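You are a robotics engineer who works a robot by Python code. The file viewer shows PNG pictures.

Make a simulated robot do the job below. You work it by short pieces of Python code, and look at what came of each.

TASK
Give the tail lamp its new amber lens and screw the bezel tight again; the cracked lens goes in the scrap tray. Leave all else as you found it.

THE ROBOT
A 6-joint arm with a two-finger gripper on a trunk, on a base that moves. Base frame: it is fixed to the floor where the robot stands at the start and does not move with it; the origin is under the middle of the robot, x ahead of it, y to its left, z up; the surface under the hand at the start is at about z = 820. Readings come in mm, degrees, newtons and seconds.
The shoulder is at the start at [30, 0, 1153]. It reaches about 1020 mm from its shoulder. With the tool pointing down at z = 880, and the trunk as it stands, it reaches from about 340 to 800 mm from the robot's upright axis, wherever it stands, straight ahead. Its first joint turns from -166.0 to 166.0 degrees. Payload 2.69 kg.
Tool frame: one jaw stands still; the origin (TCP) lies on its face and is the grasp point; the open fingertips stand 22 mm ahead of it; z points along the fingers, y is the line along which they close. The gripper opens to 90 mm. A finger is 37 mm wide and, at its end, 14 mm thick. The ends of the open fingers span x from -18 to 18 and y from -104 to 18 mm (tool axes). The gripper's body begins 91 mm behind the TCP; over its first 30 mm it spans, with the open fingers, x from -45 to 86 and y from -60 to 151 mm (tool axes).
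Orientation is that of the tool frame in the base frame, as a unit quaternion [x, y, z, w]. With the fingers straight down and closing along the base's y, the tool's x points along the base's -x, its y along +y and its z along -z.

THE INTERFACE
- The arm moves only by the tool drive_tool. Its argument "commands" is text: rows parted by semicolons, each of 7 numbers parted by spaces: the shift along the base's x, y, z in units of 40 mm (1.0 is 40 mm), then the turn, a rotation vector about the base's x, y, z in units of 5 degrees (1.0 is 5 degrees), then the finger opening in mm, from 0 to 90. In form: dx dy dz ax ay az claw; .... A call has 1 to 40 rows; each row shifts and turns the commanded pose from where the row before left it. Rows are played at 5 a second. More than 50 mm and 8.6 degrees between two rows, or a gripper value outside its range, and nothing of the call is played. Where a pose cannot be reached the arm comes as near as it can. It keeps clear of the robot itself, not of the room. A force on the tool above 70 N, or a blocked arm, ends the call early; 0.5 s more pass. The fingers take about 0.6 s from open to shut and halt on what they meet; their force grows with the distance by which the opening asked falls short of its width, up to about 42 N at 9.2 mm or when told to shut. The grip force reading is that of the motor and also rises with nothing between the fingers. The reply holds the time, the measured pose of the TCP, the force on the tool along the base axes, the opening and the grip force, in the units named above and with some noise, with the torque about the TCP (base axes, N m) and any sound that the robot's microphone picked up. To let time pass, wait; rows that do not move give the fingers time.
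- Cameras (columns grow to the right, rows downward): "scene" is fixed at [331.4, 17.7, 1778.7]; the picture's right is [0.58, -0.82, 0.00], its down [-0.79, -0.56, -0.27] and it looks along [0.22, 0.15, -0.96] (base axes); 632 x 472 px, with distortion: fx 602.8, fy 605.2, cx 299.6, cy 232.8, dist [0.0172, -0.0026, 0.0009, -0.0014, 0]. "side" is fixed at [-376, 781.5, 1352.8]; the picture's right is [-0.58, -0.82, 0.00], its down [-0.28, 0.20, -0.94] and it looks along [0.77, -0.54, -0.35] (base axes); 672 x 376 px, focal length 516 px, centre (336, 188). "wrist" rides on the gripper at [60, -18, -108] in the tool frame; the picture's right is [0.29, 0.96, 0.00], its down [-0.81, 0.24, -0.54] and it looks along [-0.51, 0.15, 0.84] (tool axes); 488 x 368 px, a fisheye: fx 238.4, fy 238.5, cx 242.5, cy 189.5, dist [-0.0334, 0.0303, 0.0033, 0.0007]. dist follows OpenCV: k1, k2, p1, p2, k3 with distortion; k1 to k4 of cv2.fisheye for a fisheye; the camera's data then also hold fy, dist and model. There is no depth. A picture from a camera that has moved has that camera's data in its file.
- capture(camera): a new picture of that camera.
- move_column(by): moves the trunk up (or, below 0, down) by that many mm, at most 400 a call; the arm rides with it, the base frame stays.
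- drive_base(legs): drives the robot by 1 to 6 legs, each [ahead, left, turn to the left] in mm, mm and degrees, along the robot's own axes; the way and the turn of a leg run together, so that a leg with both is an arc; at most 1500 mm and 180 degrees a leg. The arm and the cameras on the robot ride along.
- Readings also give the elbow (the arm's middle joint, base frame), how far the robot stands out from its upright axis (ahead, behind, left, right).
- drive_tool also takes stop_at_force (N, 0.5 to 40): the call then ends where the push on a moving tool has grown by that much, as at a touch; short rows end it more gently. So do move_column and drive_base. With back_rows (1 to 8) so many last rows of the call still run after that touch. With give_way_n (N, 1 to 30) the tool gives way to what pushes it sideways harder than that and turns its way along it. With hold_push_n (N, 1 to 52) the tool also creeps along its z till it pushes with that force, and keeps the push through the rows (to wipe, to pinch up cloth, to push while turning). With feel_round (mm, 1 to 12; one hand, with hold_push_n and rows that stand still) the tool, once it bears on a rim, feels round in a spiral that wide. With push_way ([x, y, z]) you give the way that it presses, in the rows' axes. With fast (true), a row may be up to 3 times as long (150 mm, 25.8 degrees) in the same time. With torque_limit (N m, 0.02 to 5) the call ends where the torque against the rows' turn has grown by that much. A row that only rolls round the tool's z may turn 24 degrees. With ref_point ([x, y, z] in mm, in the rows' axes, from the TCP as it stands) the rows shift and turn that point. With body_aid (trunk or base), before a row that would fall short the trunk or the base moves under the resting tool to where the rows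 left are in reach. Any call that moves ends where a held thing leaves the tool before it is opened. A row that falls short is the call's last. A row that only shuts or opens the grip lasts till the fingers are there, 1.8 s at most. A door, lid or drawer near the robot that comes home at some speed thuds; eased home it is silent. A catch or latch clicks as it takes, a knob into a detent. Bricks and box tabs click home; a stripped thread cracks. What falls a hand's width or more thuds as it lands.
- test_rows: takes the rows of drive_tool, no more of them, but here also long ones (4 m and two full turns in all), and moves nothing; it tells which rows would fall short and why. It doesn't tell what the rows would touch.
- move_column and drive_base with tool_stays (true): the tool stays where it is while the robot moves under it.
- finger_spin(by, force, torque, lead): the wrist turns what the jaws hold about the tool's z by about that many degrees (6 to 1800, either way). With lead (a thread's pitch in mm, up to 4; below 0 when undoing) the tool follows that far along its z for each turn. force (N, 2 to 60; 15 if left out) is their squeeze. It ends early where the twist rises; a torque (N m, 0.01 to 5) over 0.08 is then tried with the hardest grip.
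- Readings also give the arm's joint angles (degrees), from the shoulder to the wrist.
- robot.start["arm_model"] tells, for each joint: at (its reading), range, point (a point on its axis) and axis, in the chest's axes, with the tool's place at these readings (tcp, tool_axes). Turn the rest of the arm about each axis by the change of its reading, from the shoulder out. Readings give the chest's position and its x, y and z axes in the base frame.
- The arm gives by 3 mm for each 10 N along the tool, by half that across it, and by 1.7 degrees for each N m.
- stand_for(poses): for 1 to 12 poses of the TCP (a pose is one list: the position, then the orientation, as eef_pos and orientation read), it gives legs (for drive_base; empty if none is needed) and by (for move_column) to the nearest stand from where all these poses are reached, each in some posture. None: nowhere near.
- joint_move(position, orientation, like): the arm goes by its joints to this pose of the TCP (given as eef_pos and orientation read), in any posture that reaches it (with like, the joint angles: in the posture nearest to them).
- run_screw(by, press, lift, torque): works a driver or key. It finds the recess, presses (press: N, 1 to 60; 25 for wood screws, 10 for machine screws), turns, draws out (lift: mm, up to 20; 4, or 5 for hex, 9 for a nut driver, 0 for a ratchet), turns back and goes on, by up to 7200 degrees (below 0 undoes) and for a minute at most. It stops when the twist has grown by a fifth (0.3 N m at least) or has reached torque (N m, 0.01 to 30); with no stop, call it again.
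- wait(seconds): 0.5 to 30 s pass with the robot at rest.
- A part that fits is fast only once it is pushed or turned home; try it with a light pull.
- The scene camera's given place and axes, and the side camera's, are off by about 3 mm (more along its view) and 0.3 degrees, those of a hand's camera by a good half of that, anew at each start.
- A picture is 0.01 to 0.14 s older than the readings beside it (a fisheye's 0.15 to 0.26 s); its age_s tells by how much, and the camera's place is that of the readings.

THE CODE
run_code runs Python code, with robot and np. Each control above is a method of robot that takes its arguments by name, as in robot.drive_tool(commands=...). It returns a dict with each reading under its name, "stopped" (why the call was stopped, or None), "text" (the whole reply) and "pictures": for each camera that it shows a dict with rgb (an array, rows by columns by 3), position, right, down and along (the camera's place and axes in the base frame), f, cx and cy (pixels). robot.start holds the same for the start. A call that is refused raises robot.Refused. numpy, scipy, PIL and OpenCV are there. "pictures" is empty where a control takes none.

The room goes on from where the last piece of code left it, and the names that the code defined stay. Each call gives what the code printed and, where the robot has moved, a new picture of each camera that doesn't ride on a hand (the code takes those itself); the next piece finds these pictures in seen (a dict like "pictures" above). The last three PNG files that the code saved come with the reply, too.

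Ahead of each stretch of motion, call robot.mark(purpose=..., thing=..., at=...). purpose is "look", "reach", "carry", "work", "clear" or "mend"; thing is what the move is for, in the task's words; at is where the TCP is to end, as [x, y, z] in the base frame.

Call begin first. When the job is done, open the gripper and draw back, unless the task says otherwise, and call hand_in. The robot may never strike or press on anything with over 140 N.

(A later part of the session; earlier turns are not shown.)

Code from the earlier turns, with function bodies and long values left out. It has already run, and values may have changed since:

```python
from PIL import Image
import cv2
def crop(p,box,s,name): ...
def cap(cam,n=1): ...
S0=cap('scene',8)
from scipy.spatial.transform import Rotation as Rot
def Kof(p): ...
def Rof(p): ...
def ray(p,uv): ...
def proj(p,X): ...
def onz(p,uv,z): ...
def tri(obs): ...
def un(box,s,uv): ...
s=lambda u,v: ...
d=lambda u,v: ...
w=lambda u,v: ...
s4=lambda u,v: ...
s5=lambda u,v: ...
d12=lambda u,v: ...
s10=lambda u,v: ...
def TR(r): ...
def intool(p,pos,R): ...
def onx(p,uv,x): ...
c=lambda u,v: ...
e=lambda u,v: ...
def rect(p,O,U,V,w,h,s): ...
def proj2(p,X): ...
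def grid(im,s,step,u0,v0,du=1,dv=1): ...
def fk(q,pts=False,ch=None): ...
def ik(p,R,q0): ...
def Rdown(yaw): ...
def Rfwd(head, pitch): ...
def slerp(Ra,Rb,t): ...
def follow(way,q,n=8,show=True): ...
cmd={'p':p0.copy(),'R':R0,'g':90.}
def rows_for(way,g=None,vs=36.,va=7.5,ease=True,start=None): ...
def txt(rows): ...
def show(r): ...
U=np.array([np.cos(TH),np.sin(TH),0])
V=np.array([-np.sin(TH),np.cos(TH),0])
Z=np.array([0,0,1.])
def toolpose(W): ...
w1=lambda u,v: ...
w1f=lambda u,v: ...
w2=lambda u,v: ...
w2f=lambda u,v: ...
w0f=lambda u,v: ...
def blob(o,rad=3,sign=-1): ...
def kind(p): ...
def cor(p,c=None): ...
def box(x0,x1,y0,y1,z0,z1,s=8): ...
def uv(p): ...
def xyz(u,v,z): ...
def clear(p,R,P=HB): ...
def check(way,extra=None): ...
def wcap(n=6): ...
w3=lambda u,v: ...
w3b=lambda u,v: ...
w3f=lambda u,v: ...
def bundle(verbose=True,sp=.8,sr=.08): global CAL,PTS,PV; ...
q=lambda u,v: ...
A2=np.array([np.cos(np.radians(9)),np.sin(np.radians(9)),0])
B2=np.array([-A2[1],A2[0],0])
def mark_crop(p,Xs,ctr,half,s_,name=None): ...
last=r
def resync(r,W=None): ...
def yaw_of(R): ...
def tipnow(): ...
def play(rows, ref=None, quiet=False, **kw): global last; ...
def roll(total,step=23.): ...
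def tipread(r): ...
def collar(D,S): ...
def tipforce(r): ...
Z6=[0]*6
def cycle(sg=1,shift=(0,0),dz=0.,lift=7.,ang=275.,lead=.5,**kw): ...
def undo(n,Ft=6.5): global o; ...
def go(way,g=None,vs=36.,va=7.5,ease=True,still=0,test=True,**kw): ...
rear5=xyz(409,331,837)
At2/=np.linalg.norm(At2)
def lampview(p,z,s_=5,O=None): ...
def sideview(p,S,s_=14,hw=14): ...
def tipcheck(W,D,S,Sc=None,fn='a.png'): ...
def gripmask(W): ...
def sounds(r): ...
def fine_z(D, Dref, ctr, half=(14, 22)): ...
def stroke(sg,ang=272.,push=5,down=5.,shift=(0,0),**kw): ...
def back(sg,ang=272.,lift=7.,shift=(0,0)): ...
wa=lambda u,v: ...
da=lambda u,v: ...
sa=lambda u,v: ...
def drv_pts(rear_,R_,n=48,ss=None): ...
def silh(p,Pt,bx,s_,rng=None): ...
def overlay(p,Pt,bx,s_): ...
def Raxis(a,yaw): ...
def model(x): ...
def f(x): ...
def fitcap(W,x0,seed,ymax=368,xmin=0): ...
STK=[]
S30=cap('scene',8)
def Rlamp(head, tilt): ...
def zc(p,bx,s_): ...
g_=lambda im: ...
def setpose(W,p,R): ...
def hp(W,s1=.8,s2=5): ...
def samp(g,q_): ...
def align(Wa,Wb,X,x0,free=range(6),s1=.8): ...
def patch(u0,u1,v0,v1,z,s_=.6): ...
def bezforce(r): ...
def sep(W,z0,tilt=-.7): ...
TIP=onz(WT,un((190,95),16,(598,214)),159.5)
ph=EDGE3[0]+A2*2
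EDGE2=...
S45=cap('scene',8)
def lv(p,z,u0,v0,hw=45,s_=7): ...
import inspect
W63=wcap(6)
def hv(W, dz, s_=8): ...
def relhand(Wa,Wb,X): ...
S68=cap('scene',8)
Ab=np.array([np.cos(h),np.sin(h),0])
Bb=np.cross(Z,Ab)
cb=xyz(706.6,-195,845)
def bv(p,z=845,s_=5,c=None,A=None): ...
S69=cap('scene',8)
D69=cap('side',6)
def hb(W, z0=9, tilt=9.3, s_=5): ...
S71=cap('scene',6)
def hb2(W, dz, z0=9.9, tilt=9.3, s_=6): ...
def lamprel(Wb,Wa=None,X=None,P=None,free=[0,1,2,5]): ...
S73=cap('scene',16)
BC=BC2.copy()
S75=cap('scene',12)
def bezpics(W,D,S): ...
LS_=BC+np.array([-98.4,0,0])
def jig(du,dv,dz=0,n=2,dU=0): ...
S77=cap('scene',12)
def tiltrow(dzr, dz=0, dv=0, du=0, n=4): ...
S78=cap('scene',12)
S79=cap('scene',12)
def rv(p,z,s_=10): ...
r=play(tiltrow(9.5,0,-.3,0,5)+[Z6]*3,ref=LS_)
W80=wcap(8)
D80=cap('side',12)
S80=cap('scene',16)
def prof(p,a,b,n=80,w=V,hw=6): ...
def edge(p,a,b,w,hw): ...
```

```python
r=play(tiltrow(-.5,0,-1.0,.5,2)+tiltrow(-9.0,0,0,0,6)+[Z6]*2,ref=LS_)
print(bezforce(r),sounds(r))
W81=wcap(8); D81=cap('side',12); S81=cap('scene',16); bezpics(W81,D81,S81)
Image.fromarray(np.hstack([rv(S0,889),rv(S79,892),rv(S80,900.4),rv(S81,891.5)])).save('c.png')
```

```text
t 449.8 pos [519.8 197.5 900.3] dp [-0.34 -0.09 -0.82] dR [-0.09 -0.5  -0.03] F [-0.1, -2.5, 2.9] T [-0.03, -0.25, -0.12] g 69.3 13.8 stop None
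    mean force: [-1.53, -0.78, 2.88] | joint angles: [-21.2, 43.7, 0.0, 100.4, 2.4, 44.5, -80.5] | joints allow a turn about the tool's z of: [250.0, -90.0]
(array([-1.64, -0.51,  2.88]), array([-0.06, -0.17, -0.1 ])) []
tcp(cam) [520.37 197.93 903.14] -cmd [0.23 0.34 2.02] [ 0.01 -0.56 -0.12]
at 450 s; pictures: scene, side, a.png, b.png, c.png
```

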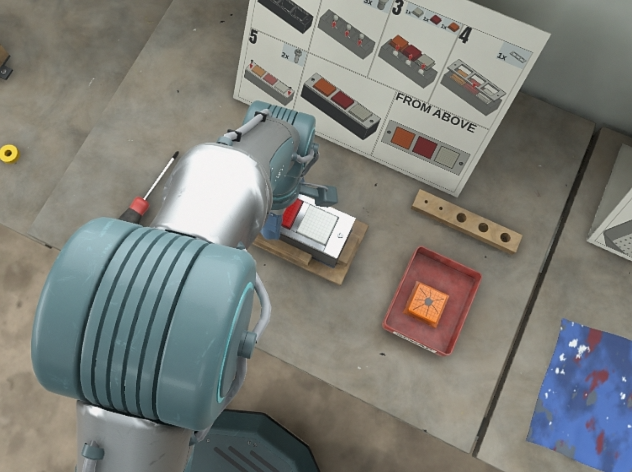

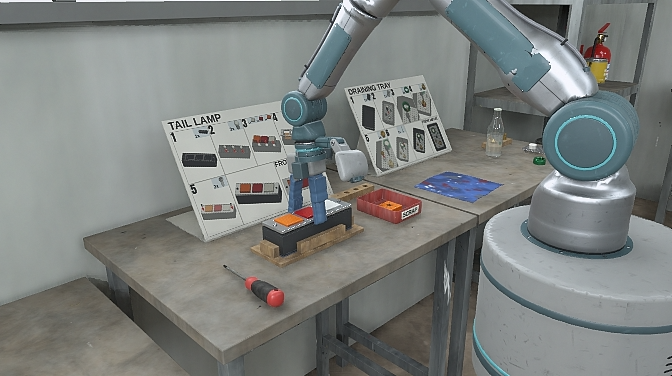

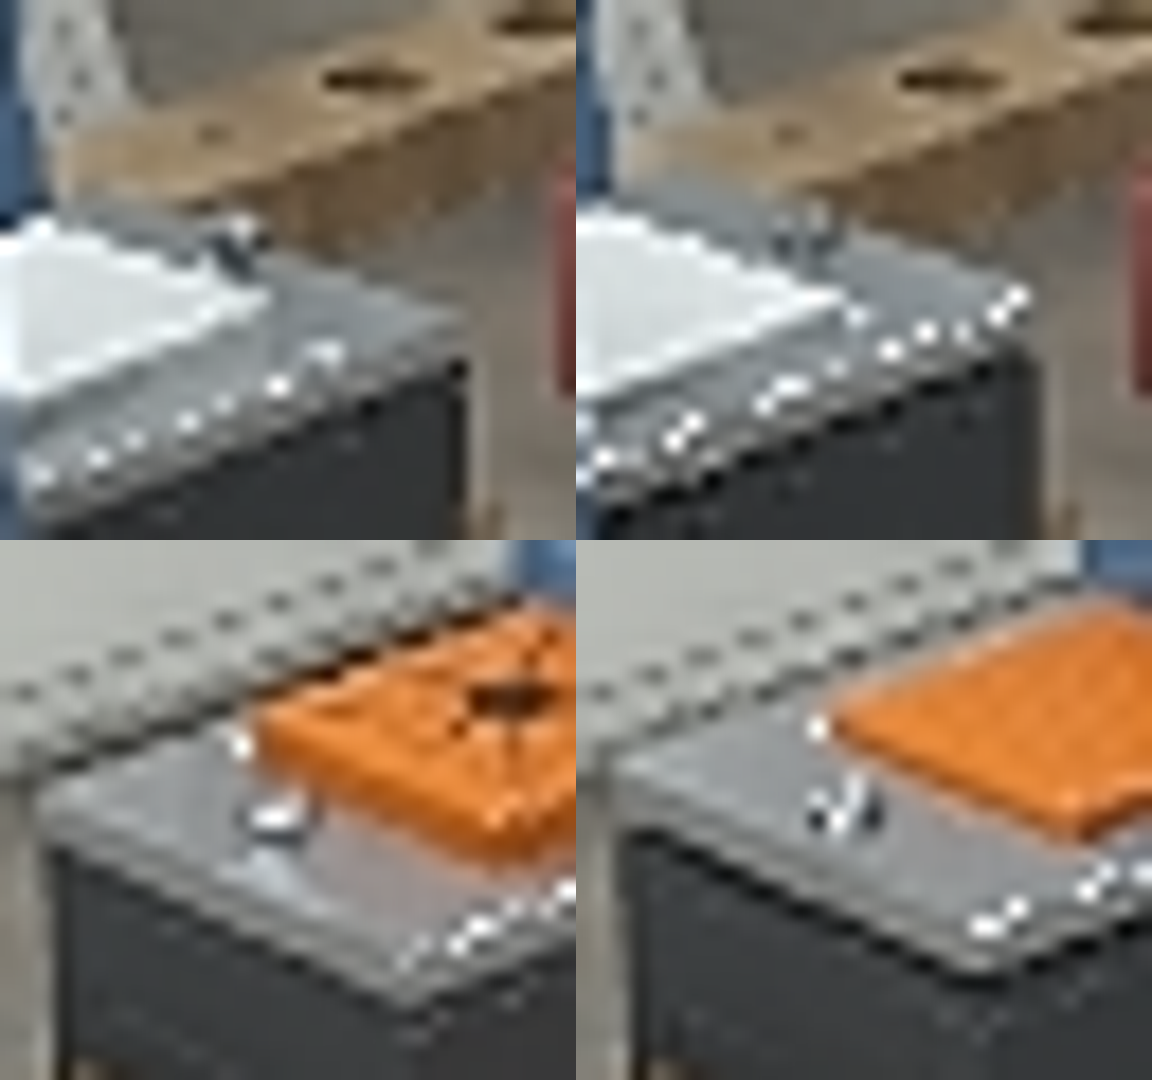

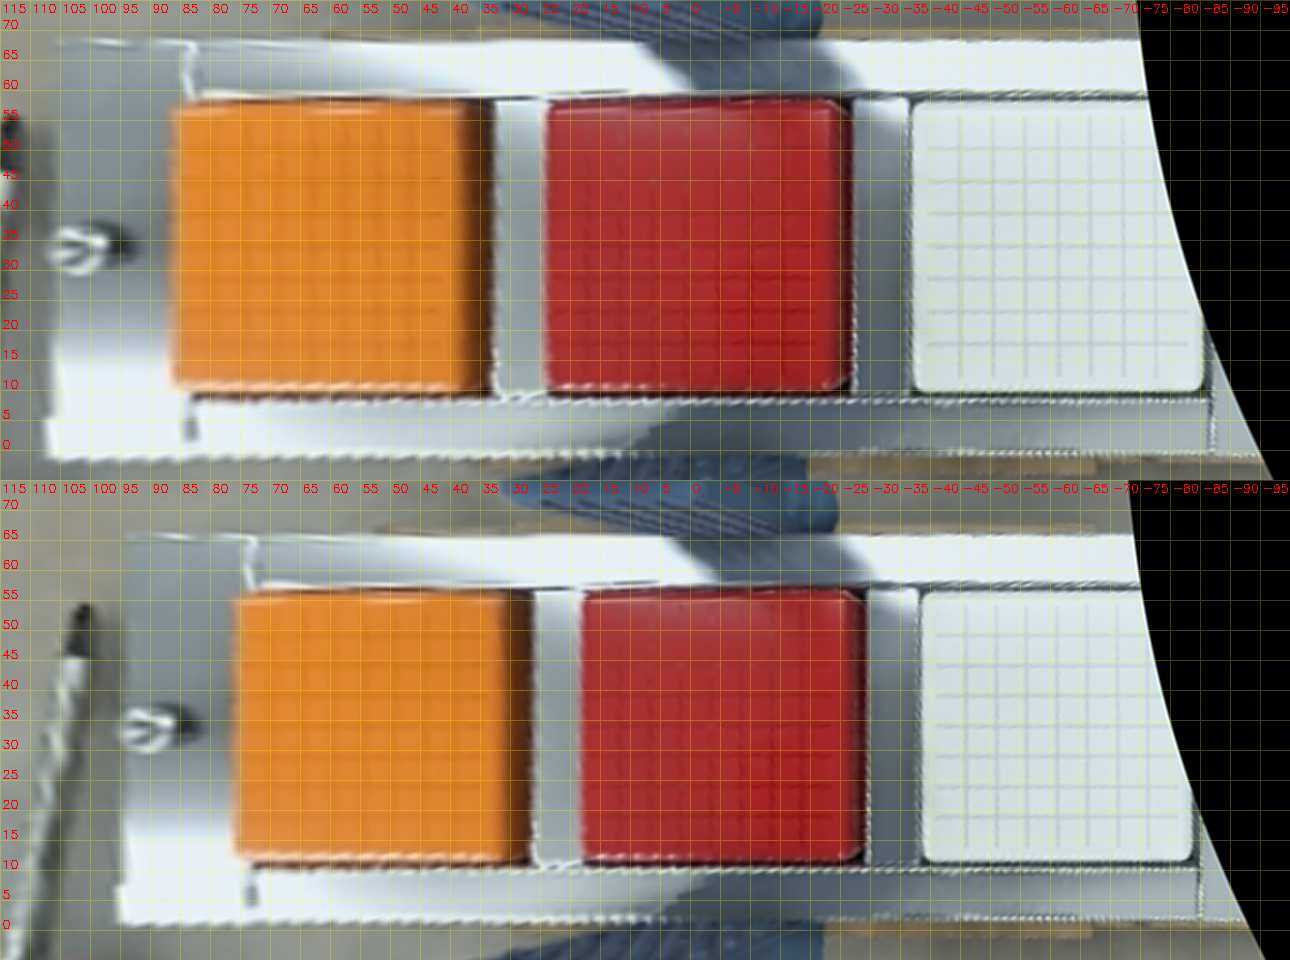

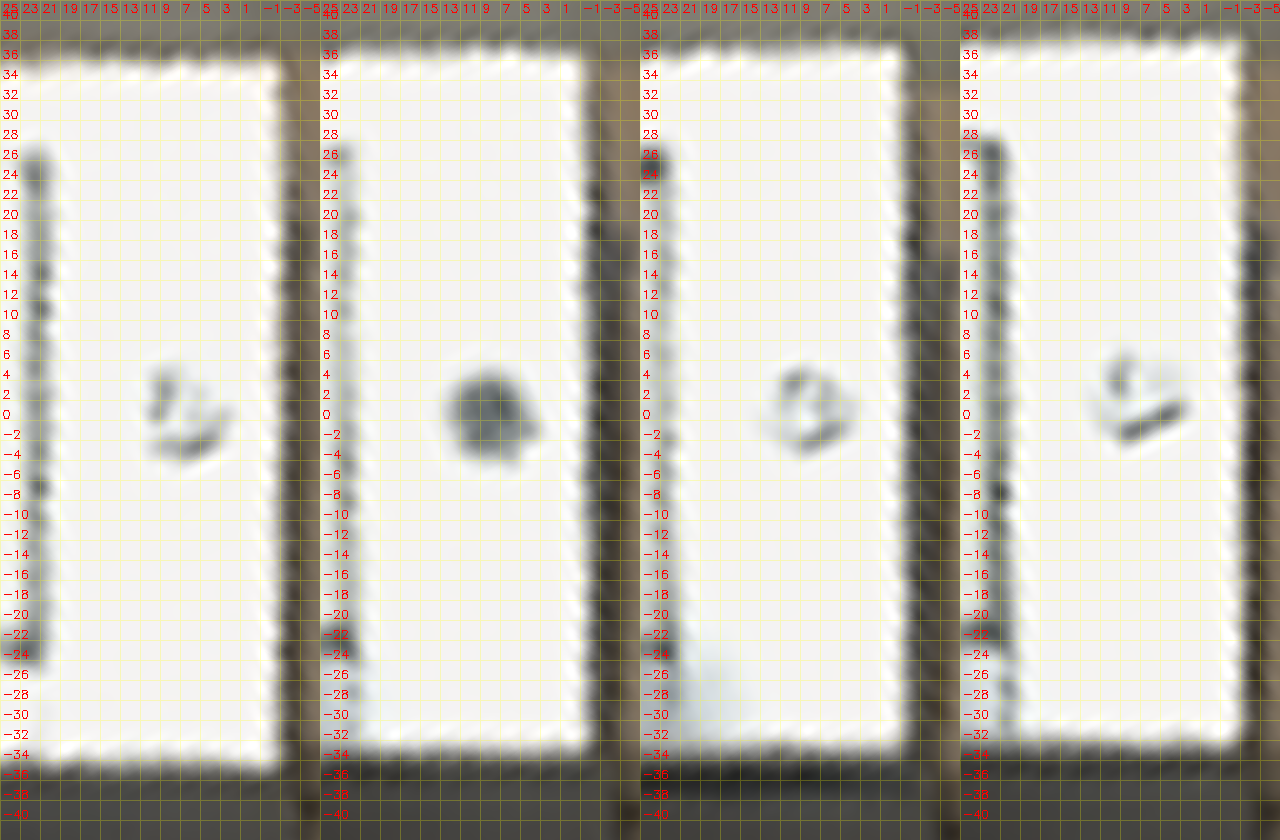

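```python
robot.mark(purpose="carry",thing="bezel",at=(cmd['p']-Z*3).round().tolist())
r=play([np.r_[-Z*1.0-U*.15,0,0,-.07]]*3+[Z6],ref=BC)
robot.mark(purpose="clear",thing="bezel",at=(cmd['p']+Z*45-U*6).round().tolist())
r=go([(cmd['p']-U*1.5,cmd['R'])],g=79,still=1)
W82=wcap(8); D82=cap('side',12); S82=cap('scene',12); bezpics(W82,D82,S82)
print(rear5,At2,B2,EDGE2, 'ph' in globals() and ph)
def dv_(p,O,A,s_=5):
    B=np.cross(Z,A); B/=np.linalg.norm(B)
    return grid(rect(cor(p),O-A*20+B*30,A,-B,240,60,s_),s_,5,-20,30,1,-1)
Image.fromarray(np.vstack([dv_(S69,rear5,At2),dv_(D69,rear5,At2),dv_(W63,rear5,At2)])).save('c.png')
```

```text
t 450.8 pos [520.6 197.9 900.9] dp [0.91 0.27 2.78] dR [ 0.08 -0.81 -0.08] F [-2.5, -1.2, 6.2] T [-0.02, -0.48, -0.05] g 69.3 14.1 stop None
    joint angles: [-21.2, 43.9, 0.0, 100.4, 2.6, 44.0, -80.5] | joints allow a turn about the tool's z of: [250.0, -90.0]
t 451.4 pos [519.2 196.4 895.6] dp [ 0.99 -0.98 -2.52] dR [ 0.07  0.25 -0.  ] F [0.0, 1.0, -0.8] T [-0.02, 0.0, 0.01] g 79.4 0.2 stop None
    joint angles: [-21.0, 44.3, 0.0, 100.2, 3.1, 44.6, -81.2] | joints allow a turn about the tool's z of: [250.0, -90.0]
tcp(cam) [518.47 196.82 897.24] -cmd [ 0.26 -0.56 -0.88] [ 0.08  0.26 -0.  ]
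[347.38 395.18 837.  ] [ 0.99  0.16 -0.04] [-0.16  0.99  0.  ] (array([393.29, 384.36, 839.87]), Rotation.from_matrix(array([[ 0.05,  0.15,  0.99],
                            [ 0.01, -0.99,  0.15],
                            [ 1.  ,  0.  , -0.06]]))) [393.88 383.51 839.  ]
at 451 s; pictures: scene, side, a.png, b.png, c.png
```

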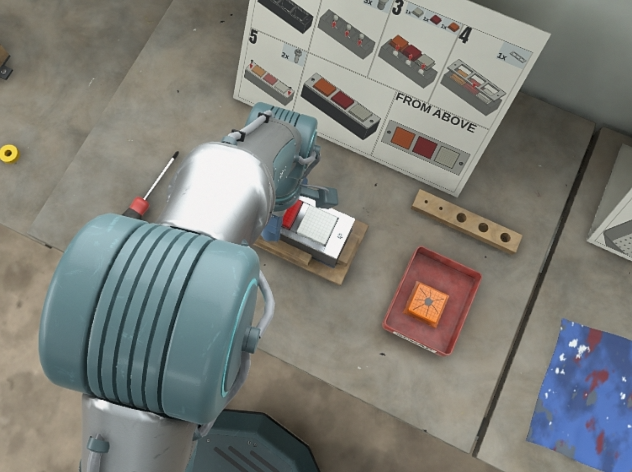

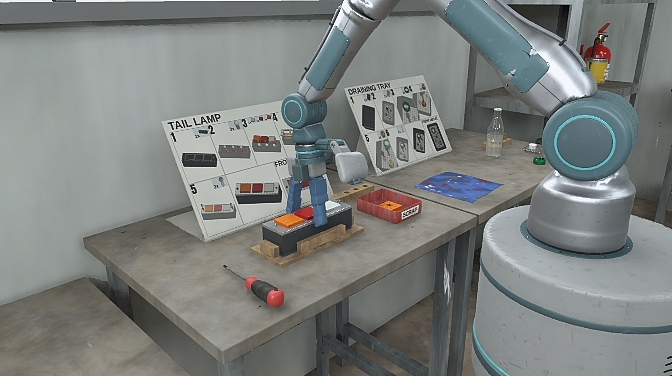

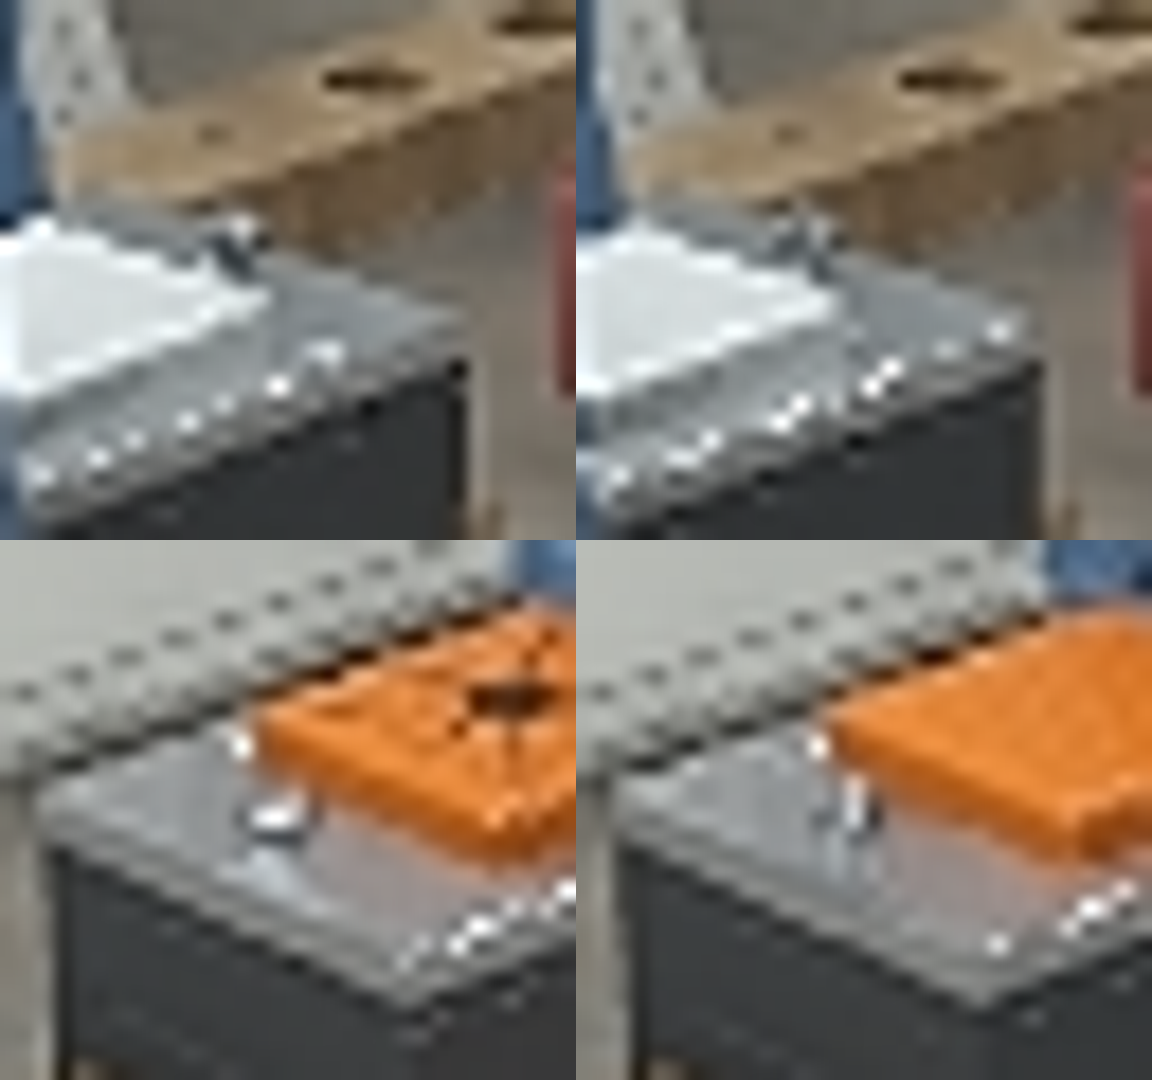

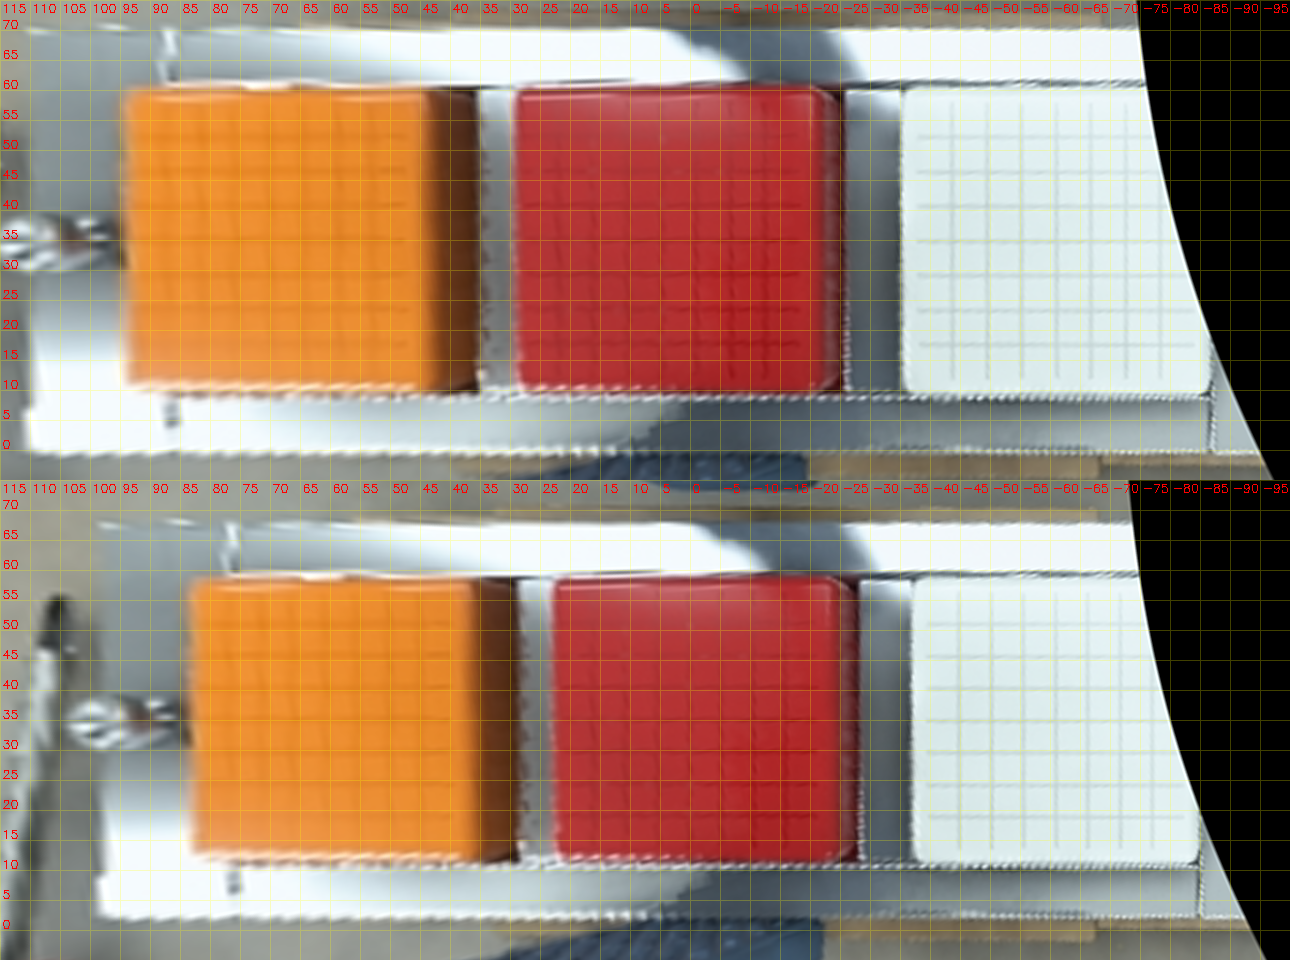

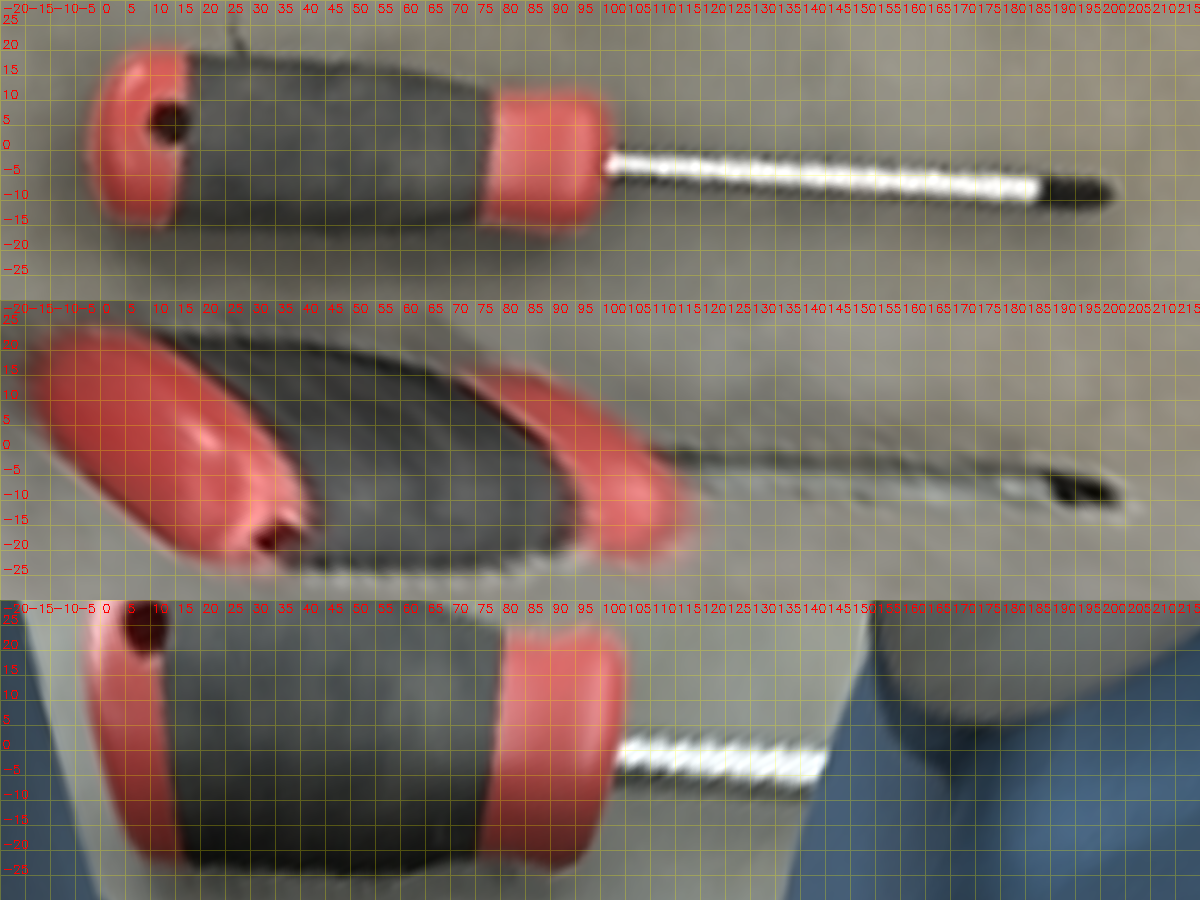

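```python
hd=5.7; A3=np.array([np.cos(np.radians(hd)),np.sin(np.radians(hd)),0]); B3=np.cross(Z,A3)
rear6=rear5-A2*2.5+B2*3.0; At3=A3*np.cos(.04)-Z*.04
ph=rear6+A3*45-B3*16.6; ph[2]=839; Rh=Rfwd(hd,3.2); print(ph)
p0=cmd['p'].copy()
r=go([(p0-U*2+Z*15,cmd['R']),(p0-U*6+Z*45,cmd['R'])],g=79)
robot.mark(purpose="reach",thing="screwdriver",at=ph.round().tolist())
way=[([470,260,965],Rfwd(-45,80),48),([390,350,925],Rfwd(0,40)),(ph-A3*50-B3*4+Z*28,Rfwd(hd,12)),(ph-A3*45-B3*4+Z*8,Rh)]
check(way)
r=go(way,still=3)
W83=wcap(6); S83=cap('scene',12); D83=cap('side',8)
Image.fromarray(np.vstack([dv_(S83,rear6,At3),dv_(W83,rear6,At3)])).save('a.png'); crop(W83,(0,0,488,368),2,'c.png')
Image.fromarray(np.vstack([lampview(S0,891),lampview(S83,893.7)])).save('b.png')
```

```text
[390.87 385.7  839.  ]
t 452.3 pos [511.4 196.  942. ] dp [-0.89 -0.37 -1.12] dR [ 0.16  0.17 -0.01] F [0.4, 0.1, -0.7] T [0.01, 0.02, 0.01] g 79.4 0.1 stop None
    joint angles: [-21.1, 39.1, 0.0, 101.4, 2.9, 48.6, -80.7] | joints allow a turn about the tool's z of: [250.0, -90.0]
body {'table': 70, 'lamp': 122, 'fix': 166, 'newlens': 130, 'tray': 210, 'block': 226}
fingers {'table': 7, 'lamp': 11, 'fix': 55, 'newlens': 85, 'tray': 201, 'block': 189}
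[470. 260. 965.] [-35.  32.   0. 111. -17.  36. -86.] min|q6| 36.0 q7 -86.0 -82.0
[390. 350. 925.] [ -63.   40.    0.  130. -109.   46.  -12.] min|q6| 28.0 q7 -78.0 -12.0
[342. 377. 867.] [ -77.   65.    0.  125. -110.   81.    9.] min|q6| 51.0 q7 -8.0 9.0
[346. 377. 847.] [ -77.   73.    0.  119. -109.   91.   11.] min|q6| 82.0 q7 9.0 11.0
t 457.0 pos [346.3 378.4 847. ] dp [-0.19  1.15  0.  ] dR [-0.03  0.53  0.14] F [-0.1, -0.1, 0.7] T [0.01, 0.02, 0.0] g 47.9 0.1 stop None
    mean force: [-0.3, 0.26, -0.14] | joint angles: [-77.5, 72.6, 0.0, 119.2, -108.7, 90.3, 11.4] | joints allow a turn about the tool's z of: [160.0, -180.0]
tcp(cam) [344.55 378.5  846.52] -cmd [-1.94  1.24 -0.48] [0.11 0.45 0.17]
at 457 s; pictures: scene, side, a.png, c.png, b.png
```

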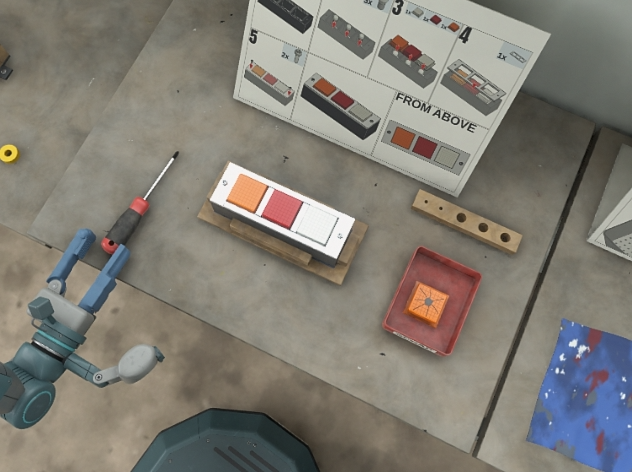

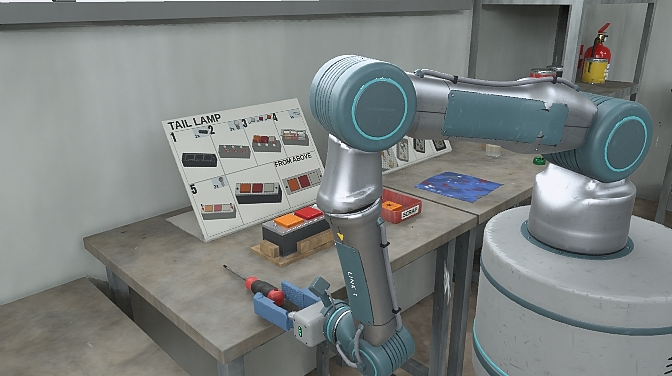

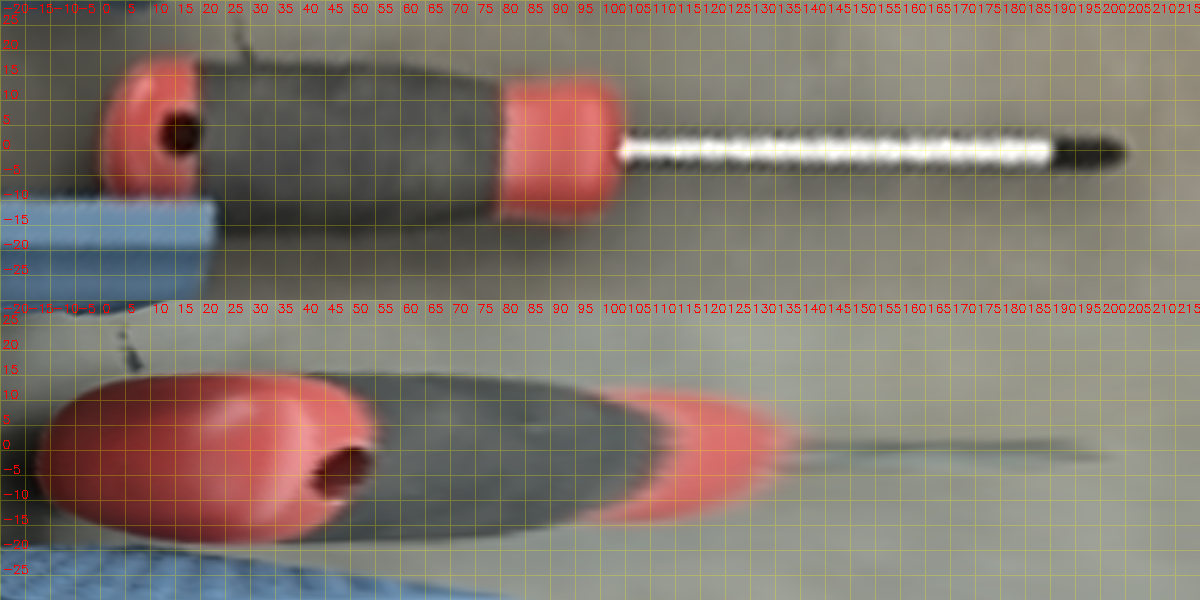

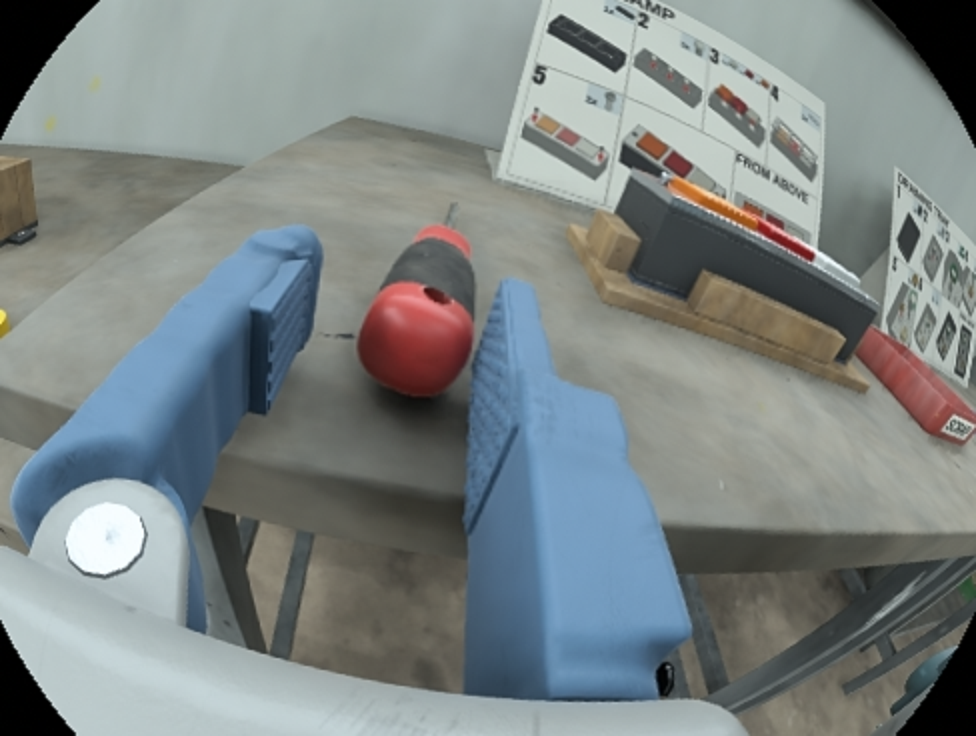

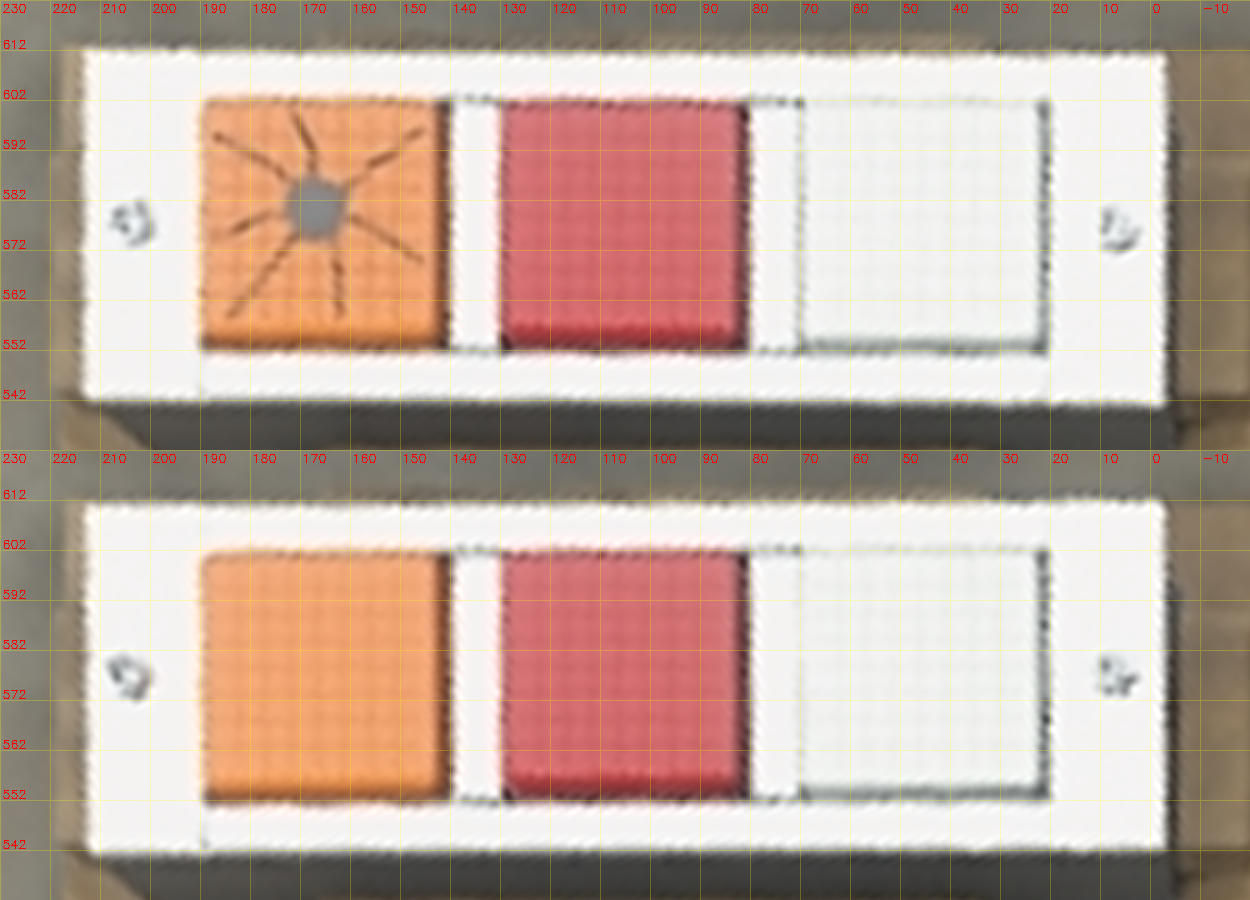

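```python
Rh=Rfwd(5.9,3.2)
p0=cmd['p'].copy()
r=go([(p0+A3*15-B3*1.8-Z*3,Rh),(p0+A3*45.5-B3*1.5-Z*8,Rh)],vs=14,stop_at_force=6)
r=go([(cmd['p']+B3*2.2,Rh)],g=0,still=5)
W84=wcap(6); S84=cap('scene',6)
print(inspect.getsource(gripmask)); print(gripmask(W84))
crop(W84,(0,0,488,368),2,'c.png')
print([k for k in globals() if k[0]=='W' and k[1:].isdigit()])
```

```text
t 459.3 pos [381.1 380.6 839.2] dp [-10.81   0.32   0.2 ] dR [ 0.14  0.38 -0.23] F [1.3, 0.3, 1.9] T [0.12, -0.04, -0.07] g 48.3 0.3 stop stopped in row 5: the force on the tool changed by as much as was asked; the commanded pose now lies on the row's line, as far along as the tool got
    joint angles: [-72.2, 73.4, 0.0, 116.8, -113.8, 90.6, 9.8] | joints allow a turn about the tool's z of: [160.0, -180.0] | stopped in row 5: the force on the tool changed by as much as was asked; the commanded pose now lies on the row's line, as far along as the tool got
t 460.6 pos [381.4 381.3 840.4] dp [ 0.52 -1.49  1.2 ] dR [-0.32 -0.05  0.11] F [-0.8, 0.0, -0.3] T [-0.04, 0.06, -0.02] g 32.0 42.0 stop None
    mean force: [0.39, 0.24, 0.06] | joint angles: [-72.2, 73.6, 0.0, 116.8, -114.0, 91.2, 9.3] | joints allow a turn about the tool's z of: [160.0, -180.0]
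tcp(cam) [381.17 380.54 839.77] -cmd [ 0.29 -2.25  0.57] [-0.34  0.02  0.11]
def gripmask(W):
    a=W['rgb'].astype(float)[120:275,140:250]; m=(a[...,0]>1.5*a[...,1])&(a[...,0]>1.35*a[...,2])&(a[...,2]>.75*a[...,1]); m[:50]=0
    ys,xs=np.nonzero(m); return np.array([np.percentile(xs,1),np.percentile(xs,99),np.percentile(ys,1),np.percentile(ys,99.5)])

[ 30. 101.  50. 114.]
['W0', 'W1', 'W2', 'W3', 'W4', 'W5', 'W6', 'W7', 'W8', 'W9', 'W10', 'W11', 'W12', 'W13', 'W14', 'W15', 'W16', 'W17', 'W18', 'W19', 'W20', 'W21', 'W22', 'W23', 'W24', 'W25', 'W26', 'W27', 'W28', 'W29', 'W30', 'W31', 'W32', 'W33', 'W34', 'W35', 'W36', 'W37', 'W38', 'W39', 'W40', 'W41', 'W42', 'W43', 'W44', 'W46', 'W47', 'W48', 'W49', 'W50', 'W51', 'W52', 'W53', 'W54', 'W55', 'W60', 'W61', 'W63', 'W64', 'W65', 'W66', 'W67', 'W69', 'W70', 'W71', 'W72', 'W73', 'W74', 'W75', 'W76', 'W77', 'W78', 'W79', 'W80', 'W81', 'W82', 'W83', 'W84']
at 461 s; pictures: scene, side, c.png
```

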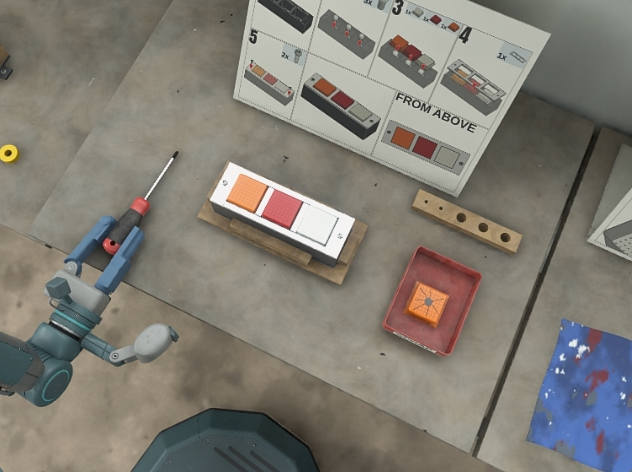

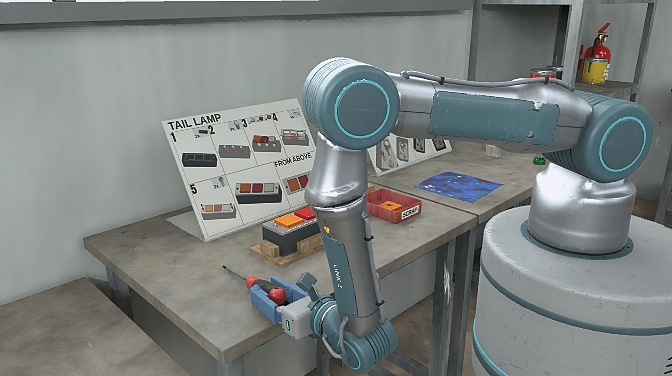

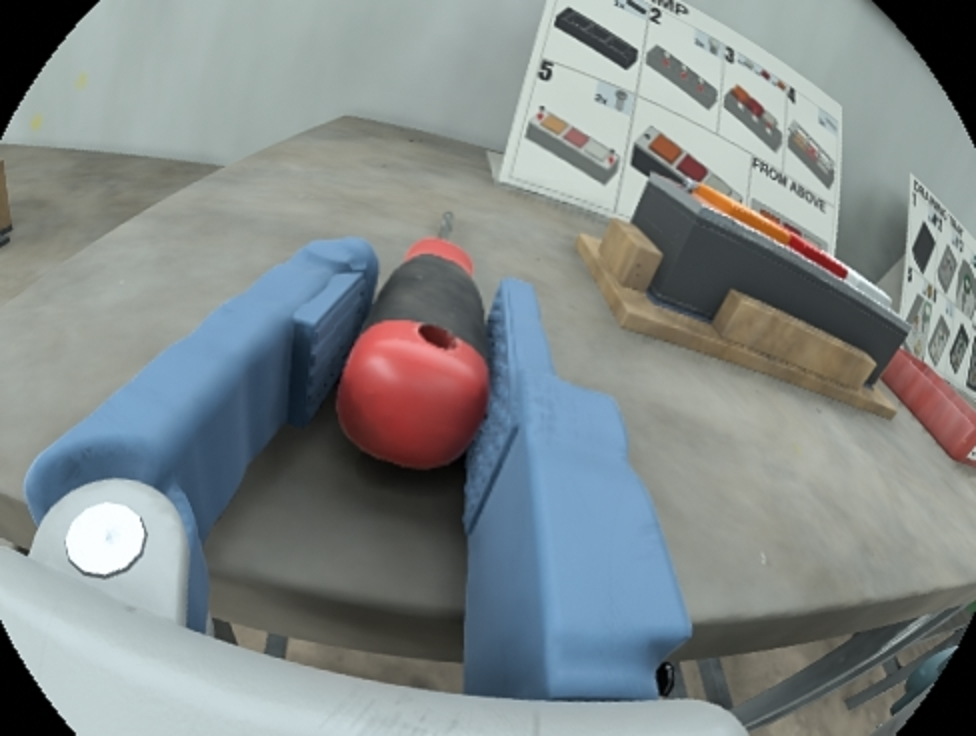

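```python
Image.fromarray(dv_(S84,rear6,At3)).save('a.png')
tipw=rear6+At3*205.3
pp=(W84['tcp']+np.array(last['eef_pos']))/2 if 'eef_pos' in last else W84['tcp']
print(W84['R'].inv().apply(tipw-pp))
def tipview(W,T,fn=None,hw=14,s_=24):
    tcp,R=toolpose(W); X=tcp+R.apply(T); return mark_crop(W,[X,tcp+R.apply(T-np.array([0,0,15])+np.array([.3,0,0])),tcp+R.apply(T-np.array([0,0,60])+np.array([1,0,0]))],X,hw,s_)
T0=W84['R'].inv().apply(tipw-pp)
W84=wcap(12)
Image.fromarray(np.hstack([tipview(W84,T0),tipview(STK[-1][1],TIP)])).save('b.png'); print(TIP)
```

```text
[ -1.5  -19.56 170.62]
tcp(cam) [381.17 380.54 839.77] -cmd [ 0.29 -2.25  0.57] [-0.34  0.02  0.11]
box (np.int64(211), np.int64(89), np.int64(239), np.int64(117)) 24
box (np.int64(214), np.int64(94), np.int64(242), np.int64(122)) 24
[ -4.44 -15.   159.5 ]
at 461 s; pictures: a.png, b.png
```

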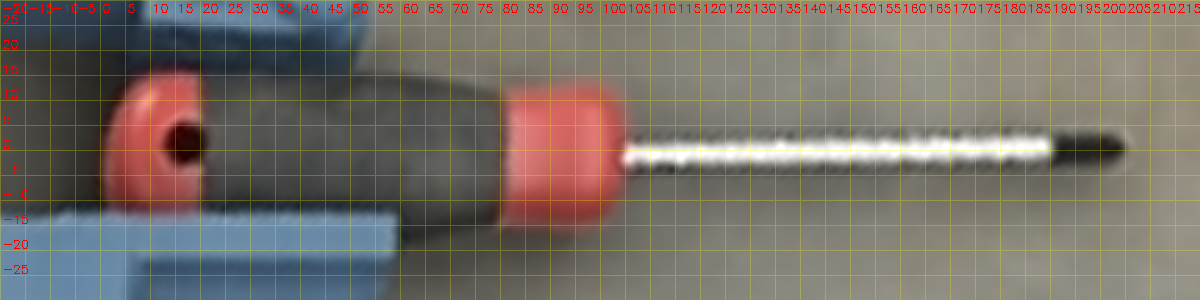

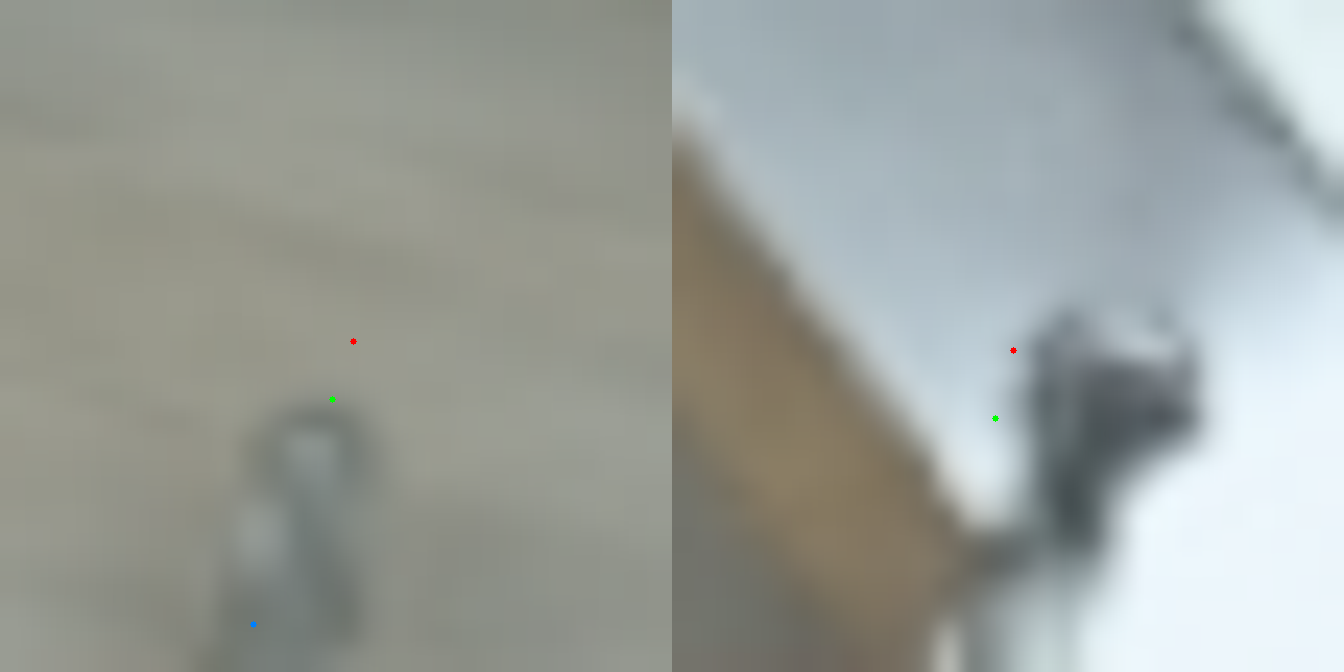

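```python
TIP=np.array([-5.3,-19.7,170.6]); EDGE3=(cmd['p'].copy(),cmd['R'])
ax=TIP-np.array([-4.2,-16.3,0]); ax/=np.linalg.norm(ax)
rv_=np.cross(ax,[0,0,1]); Rfix=Rot.from_rotvec(rv_); print(np.degrees(rv_),Rfix.apply(ax))
SL=xyz(576.7,204.3,895); SR=xyz(576.8,6.8,895); print(SL,SR)
Rs=Rdown(170)*Rfix; ps=SL+Z*6-Rs.apply(TIP); print(ps)
robot.mark(purpose="carry",thing="screwdriver",at=ps.round().tolist())
p0=cmd['p'].copy()
way=[(p0+Z*20,Rh),(p0+Z*60,Rfwd(6,6)),([430,360,1045],Rfwd(0,45)),([500,320,1105],Rfwd(-45,78)),(ps+Z*22-U*6,Rdown(160)*Rfix),(ps,Rs)]
held=np.array([TIP*t+np.array([-4,-16,0])*(1-t) for t in np.linspace(0,1,12)])
check(way,held)
```

```text
[-1.14  0.37  0.  ] [-0. -0.  1.]
[534.03 298.55 895.  ] [567.41 103.89 895.  ]
[ 535.34  281.77 1071.99]
body {'table': 35, 'lamp': 195, 'fix': 177, 'newlens': 94, 'tray': 290, 'block': 358}
fingers {'table': -1, 'lamp': 107, 'fix': 88, 'newlens': 110, 'tray': 337, 'block': 334}
held {'table': 3, 'lamp': 1, 'fix': 45, 'newlens': 102, 'tray': 311, 'block': 301}
[381. 383. 859.] [ -72.   71.    0.  118. -114.   90.    8.] min|q6| 90.0 q7 8.0 9.0
[381. 383. 899.] [ -72.   63.    0.  123. -115.   87.    6.] min|q6| 87.0 q7 6.0 8.0
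[ 430.  360. 1045.] [-57.  23.   0. 125. -85.  37. -48.] min|q6| 37.0 q7 -48.0 3.0
[ 500.  320. 1105.] [-39.  27.   0.  94. -14.  59. -89.] min|q6| 36.0 q7 -89.0 -57.0
[ 529.  281. 1094.] [ -30.   29.    0.   91.   -1.   60. -130.] min|q6| 58.0 q7 -130.0 -94.0
[ 535.  282. 1072.] [ -29.   31.    0.   91.   -1.   58. -140.] min|q6| 58.0 q7 -140.0 -131.0
at 461 s; pictures: none, as the robot has not moved
```

```python
r=go(way,still=3)
W85=wcap(12); S85=cap('scene',8); D85=cap('side',12)
print(gripmask(W85))
tipcheck(W85,D85,SL,S85); crop(W85,(0,0,488,368),2,'c.png')
```

```text
t 465.8 pos [ 536.7  281.7 1072.3] dp [ 1.36 -0.07  0.31] dR [ 0.09 -0.54  0.02] F [-0.7, -0.4, -1.3] T [-0.07, -0.01, 0.02] g 32.0 40.7 stop None
    mean force: [-0.16, 0.01, -0.61] | joint angles: [-29.6, 30.3, 0.0, 92.6, -1.4, 56.9, -139.7] | joints allow a turn about the tool's z of: [310.0, -30.0]
tcp(cam) [ 535.79  282.43 1073.07] -cmd [0.45 0.66 1.08] [ 0.22 -0.36  0.04]
[ 30. 102.  50. 111.]
tip by cam [535.57 299.86 902.14] cmd [534.03 298.55 901.  ]
box (np.int64(211), np.int64(91), np.int64(241), np.int64(121)) 16
box (np.int64(260), np.int64(205), np.int64(290), np.int64(235)) 16
box (np.int64(208), np.int64(165), np.int64(238), np.int64(195)) 16
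at 466 s; pictures: scene, side, a.png, c.png
```

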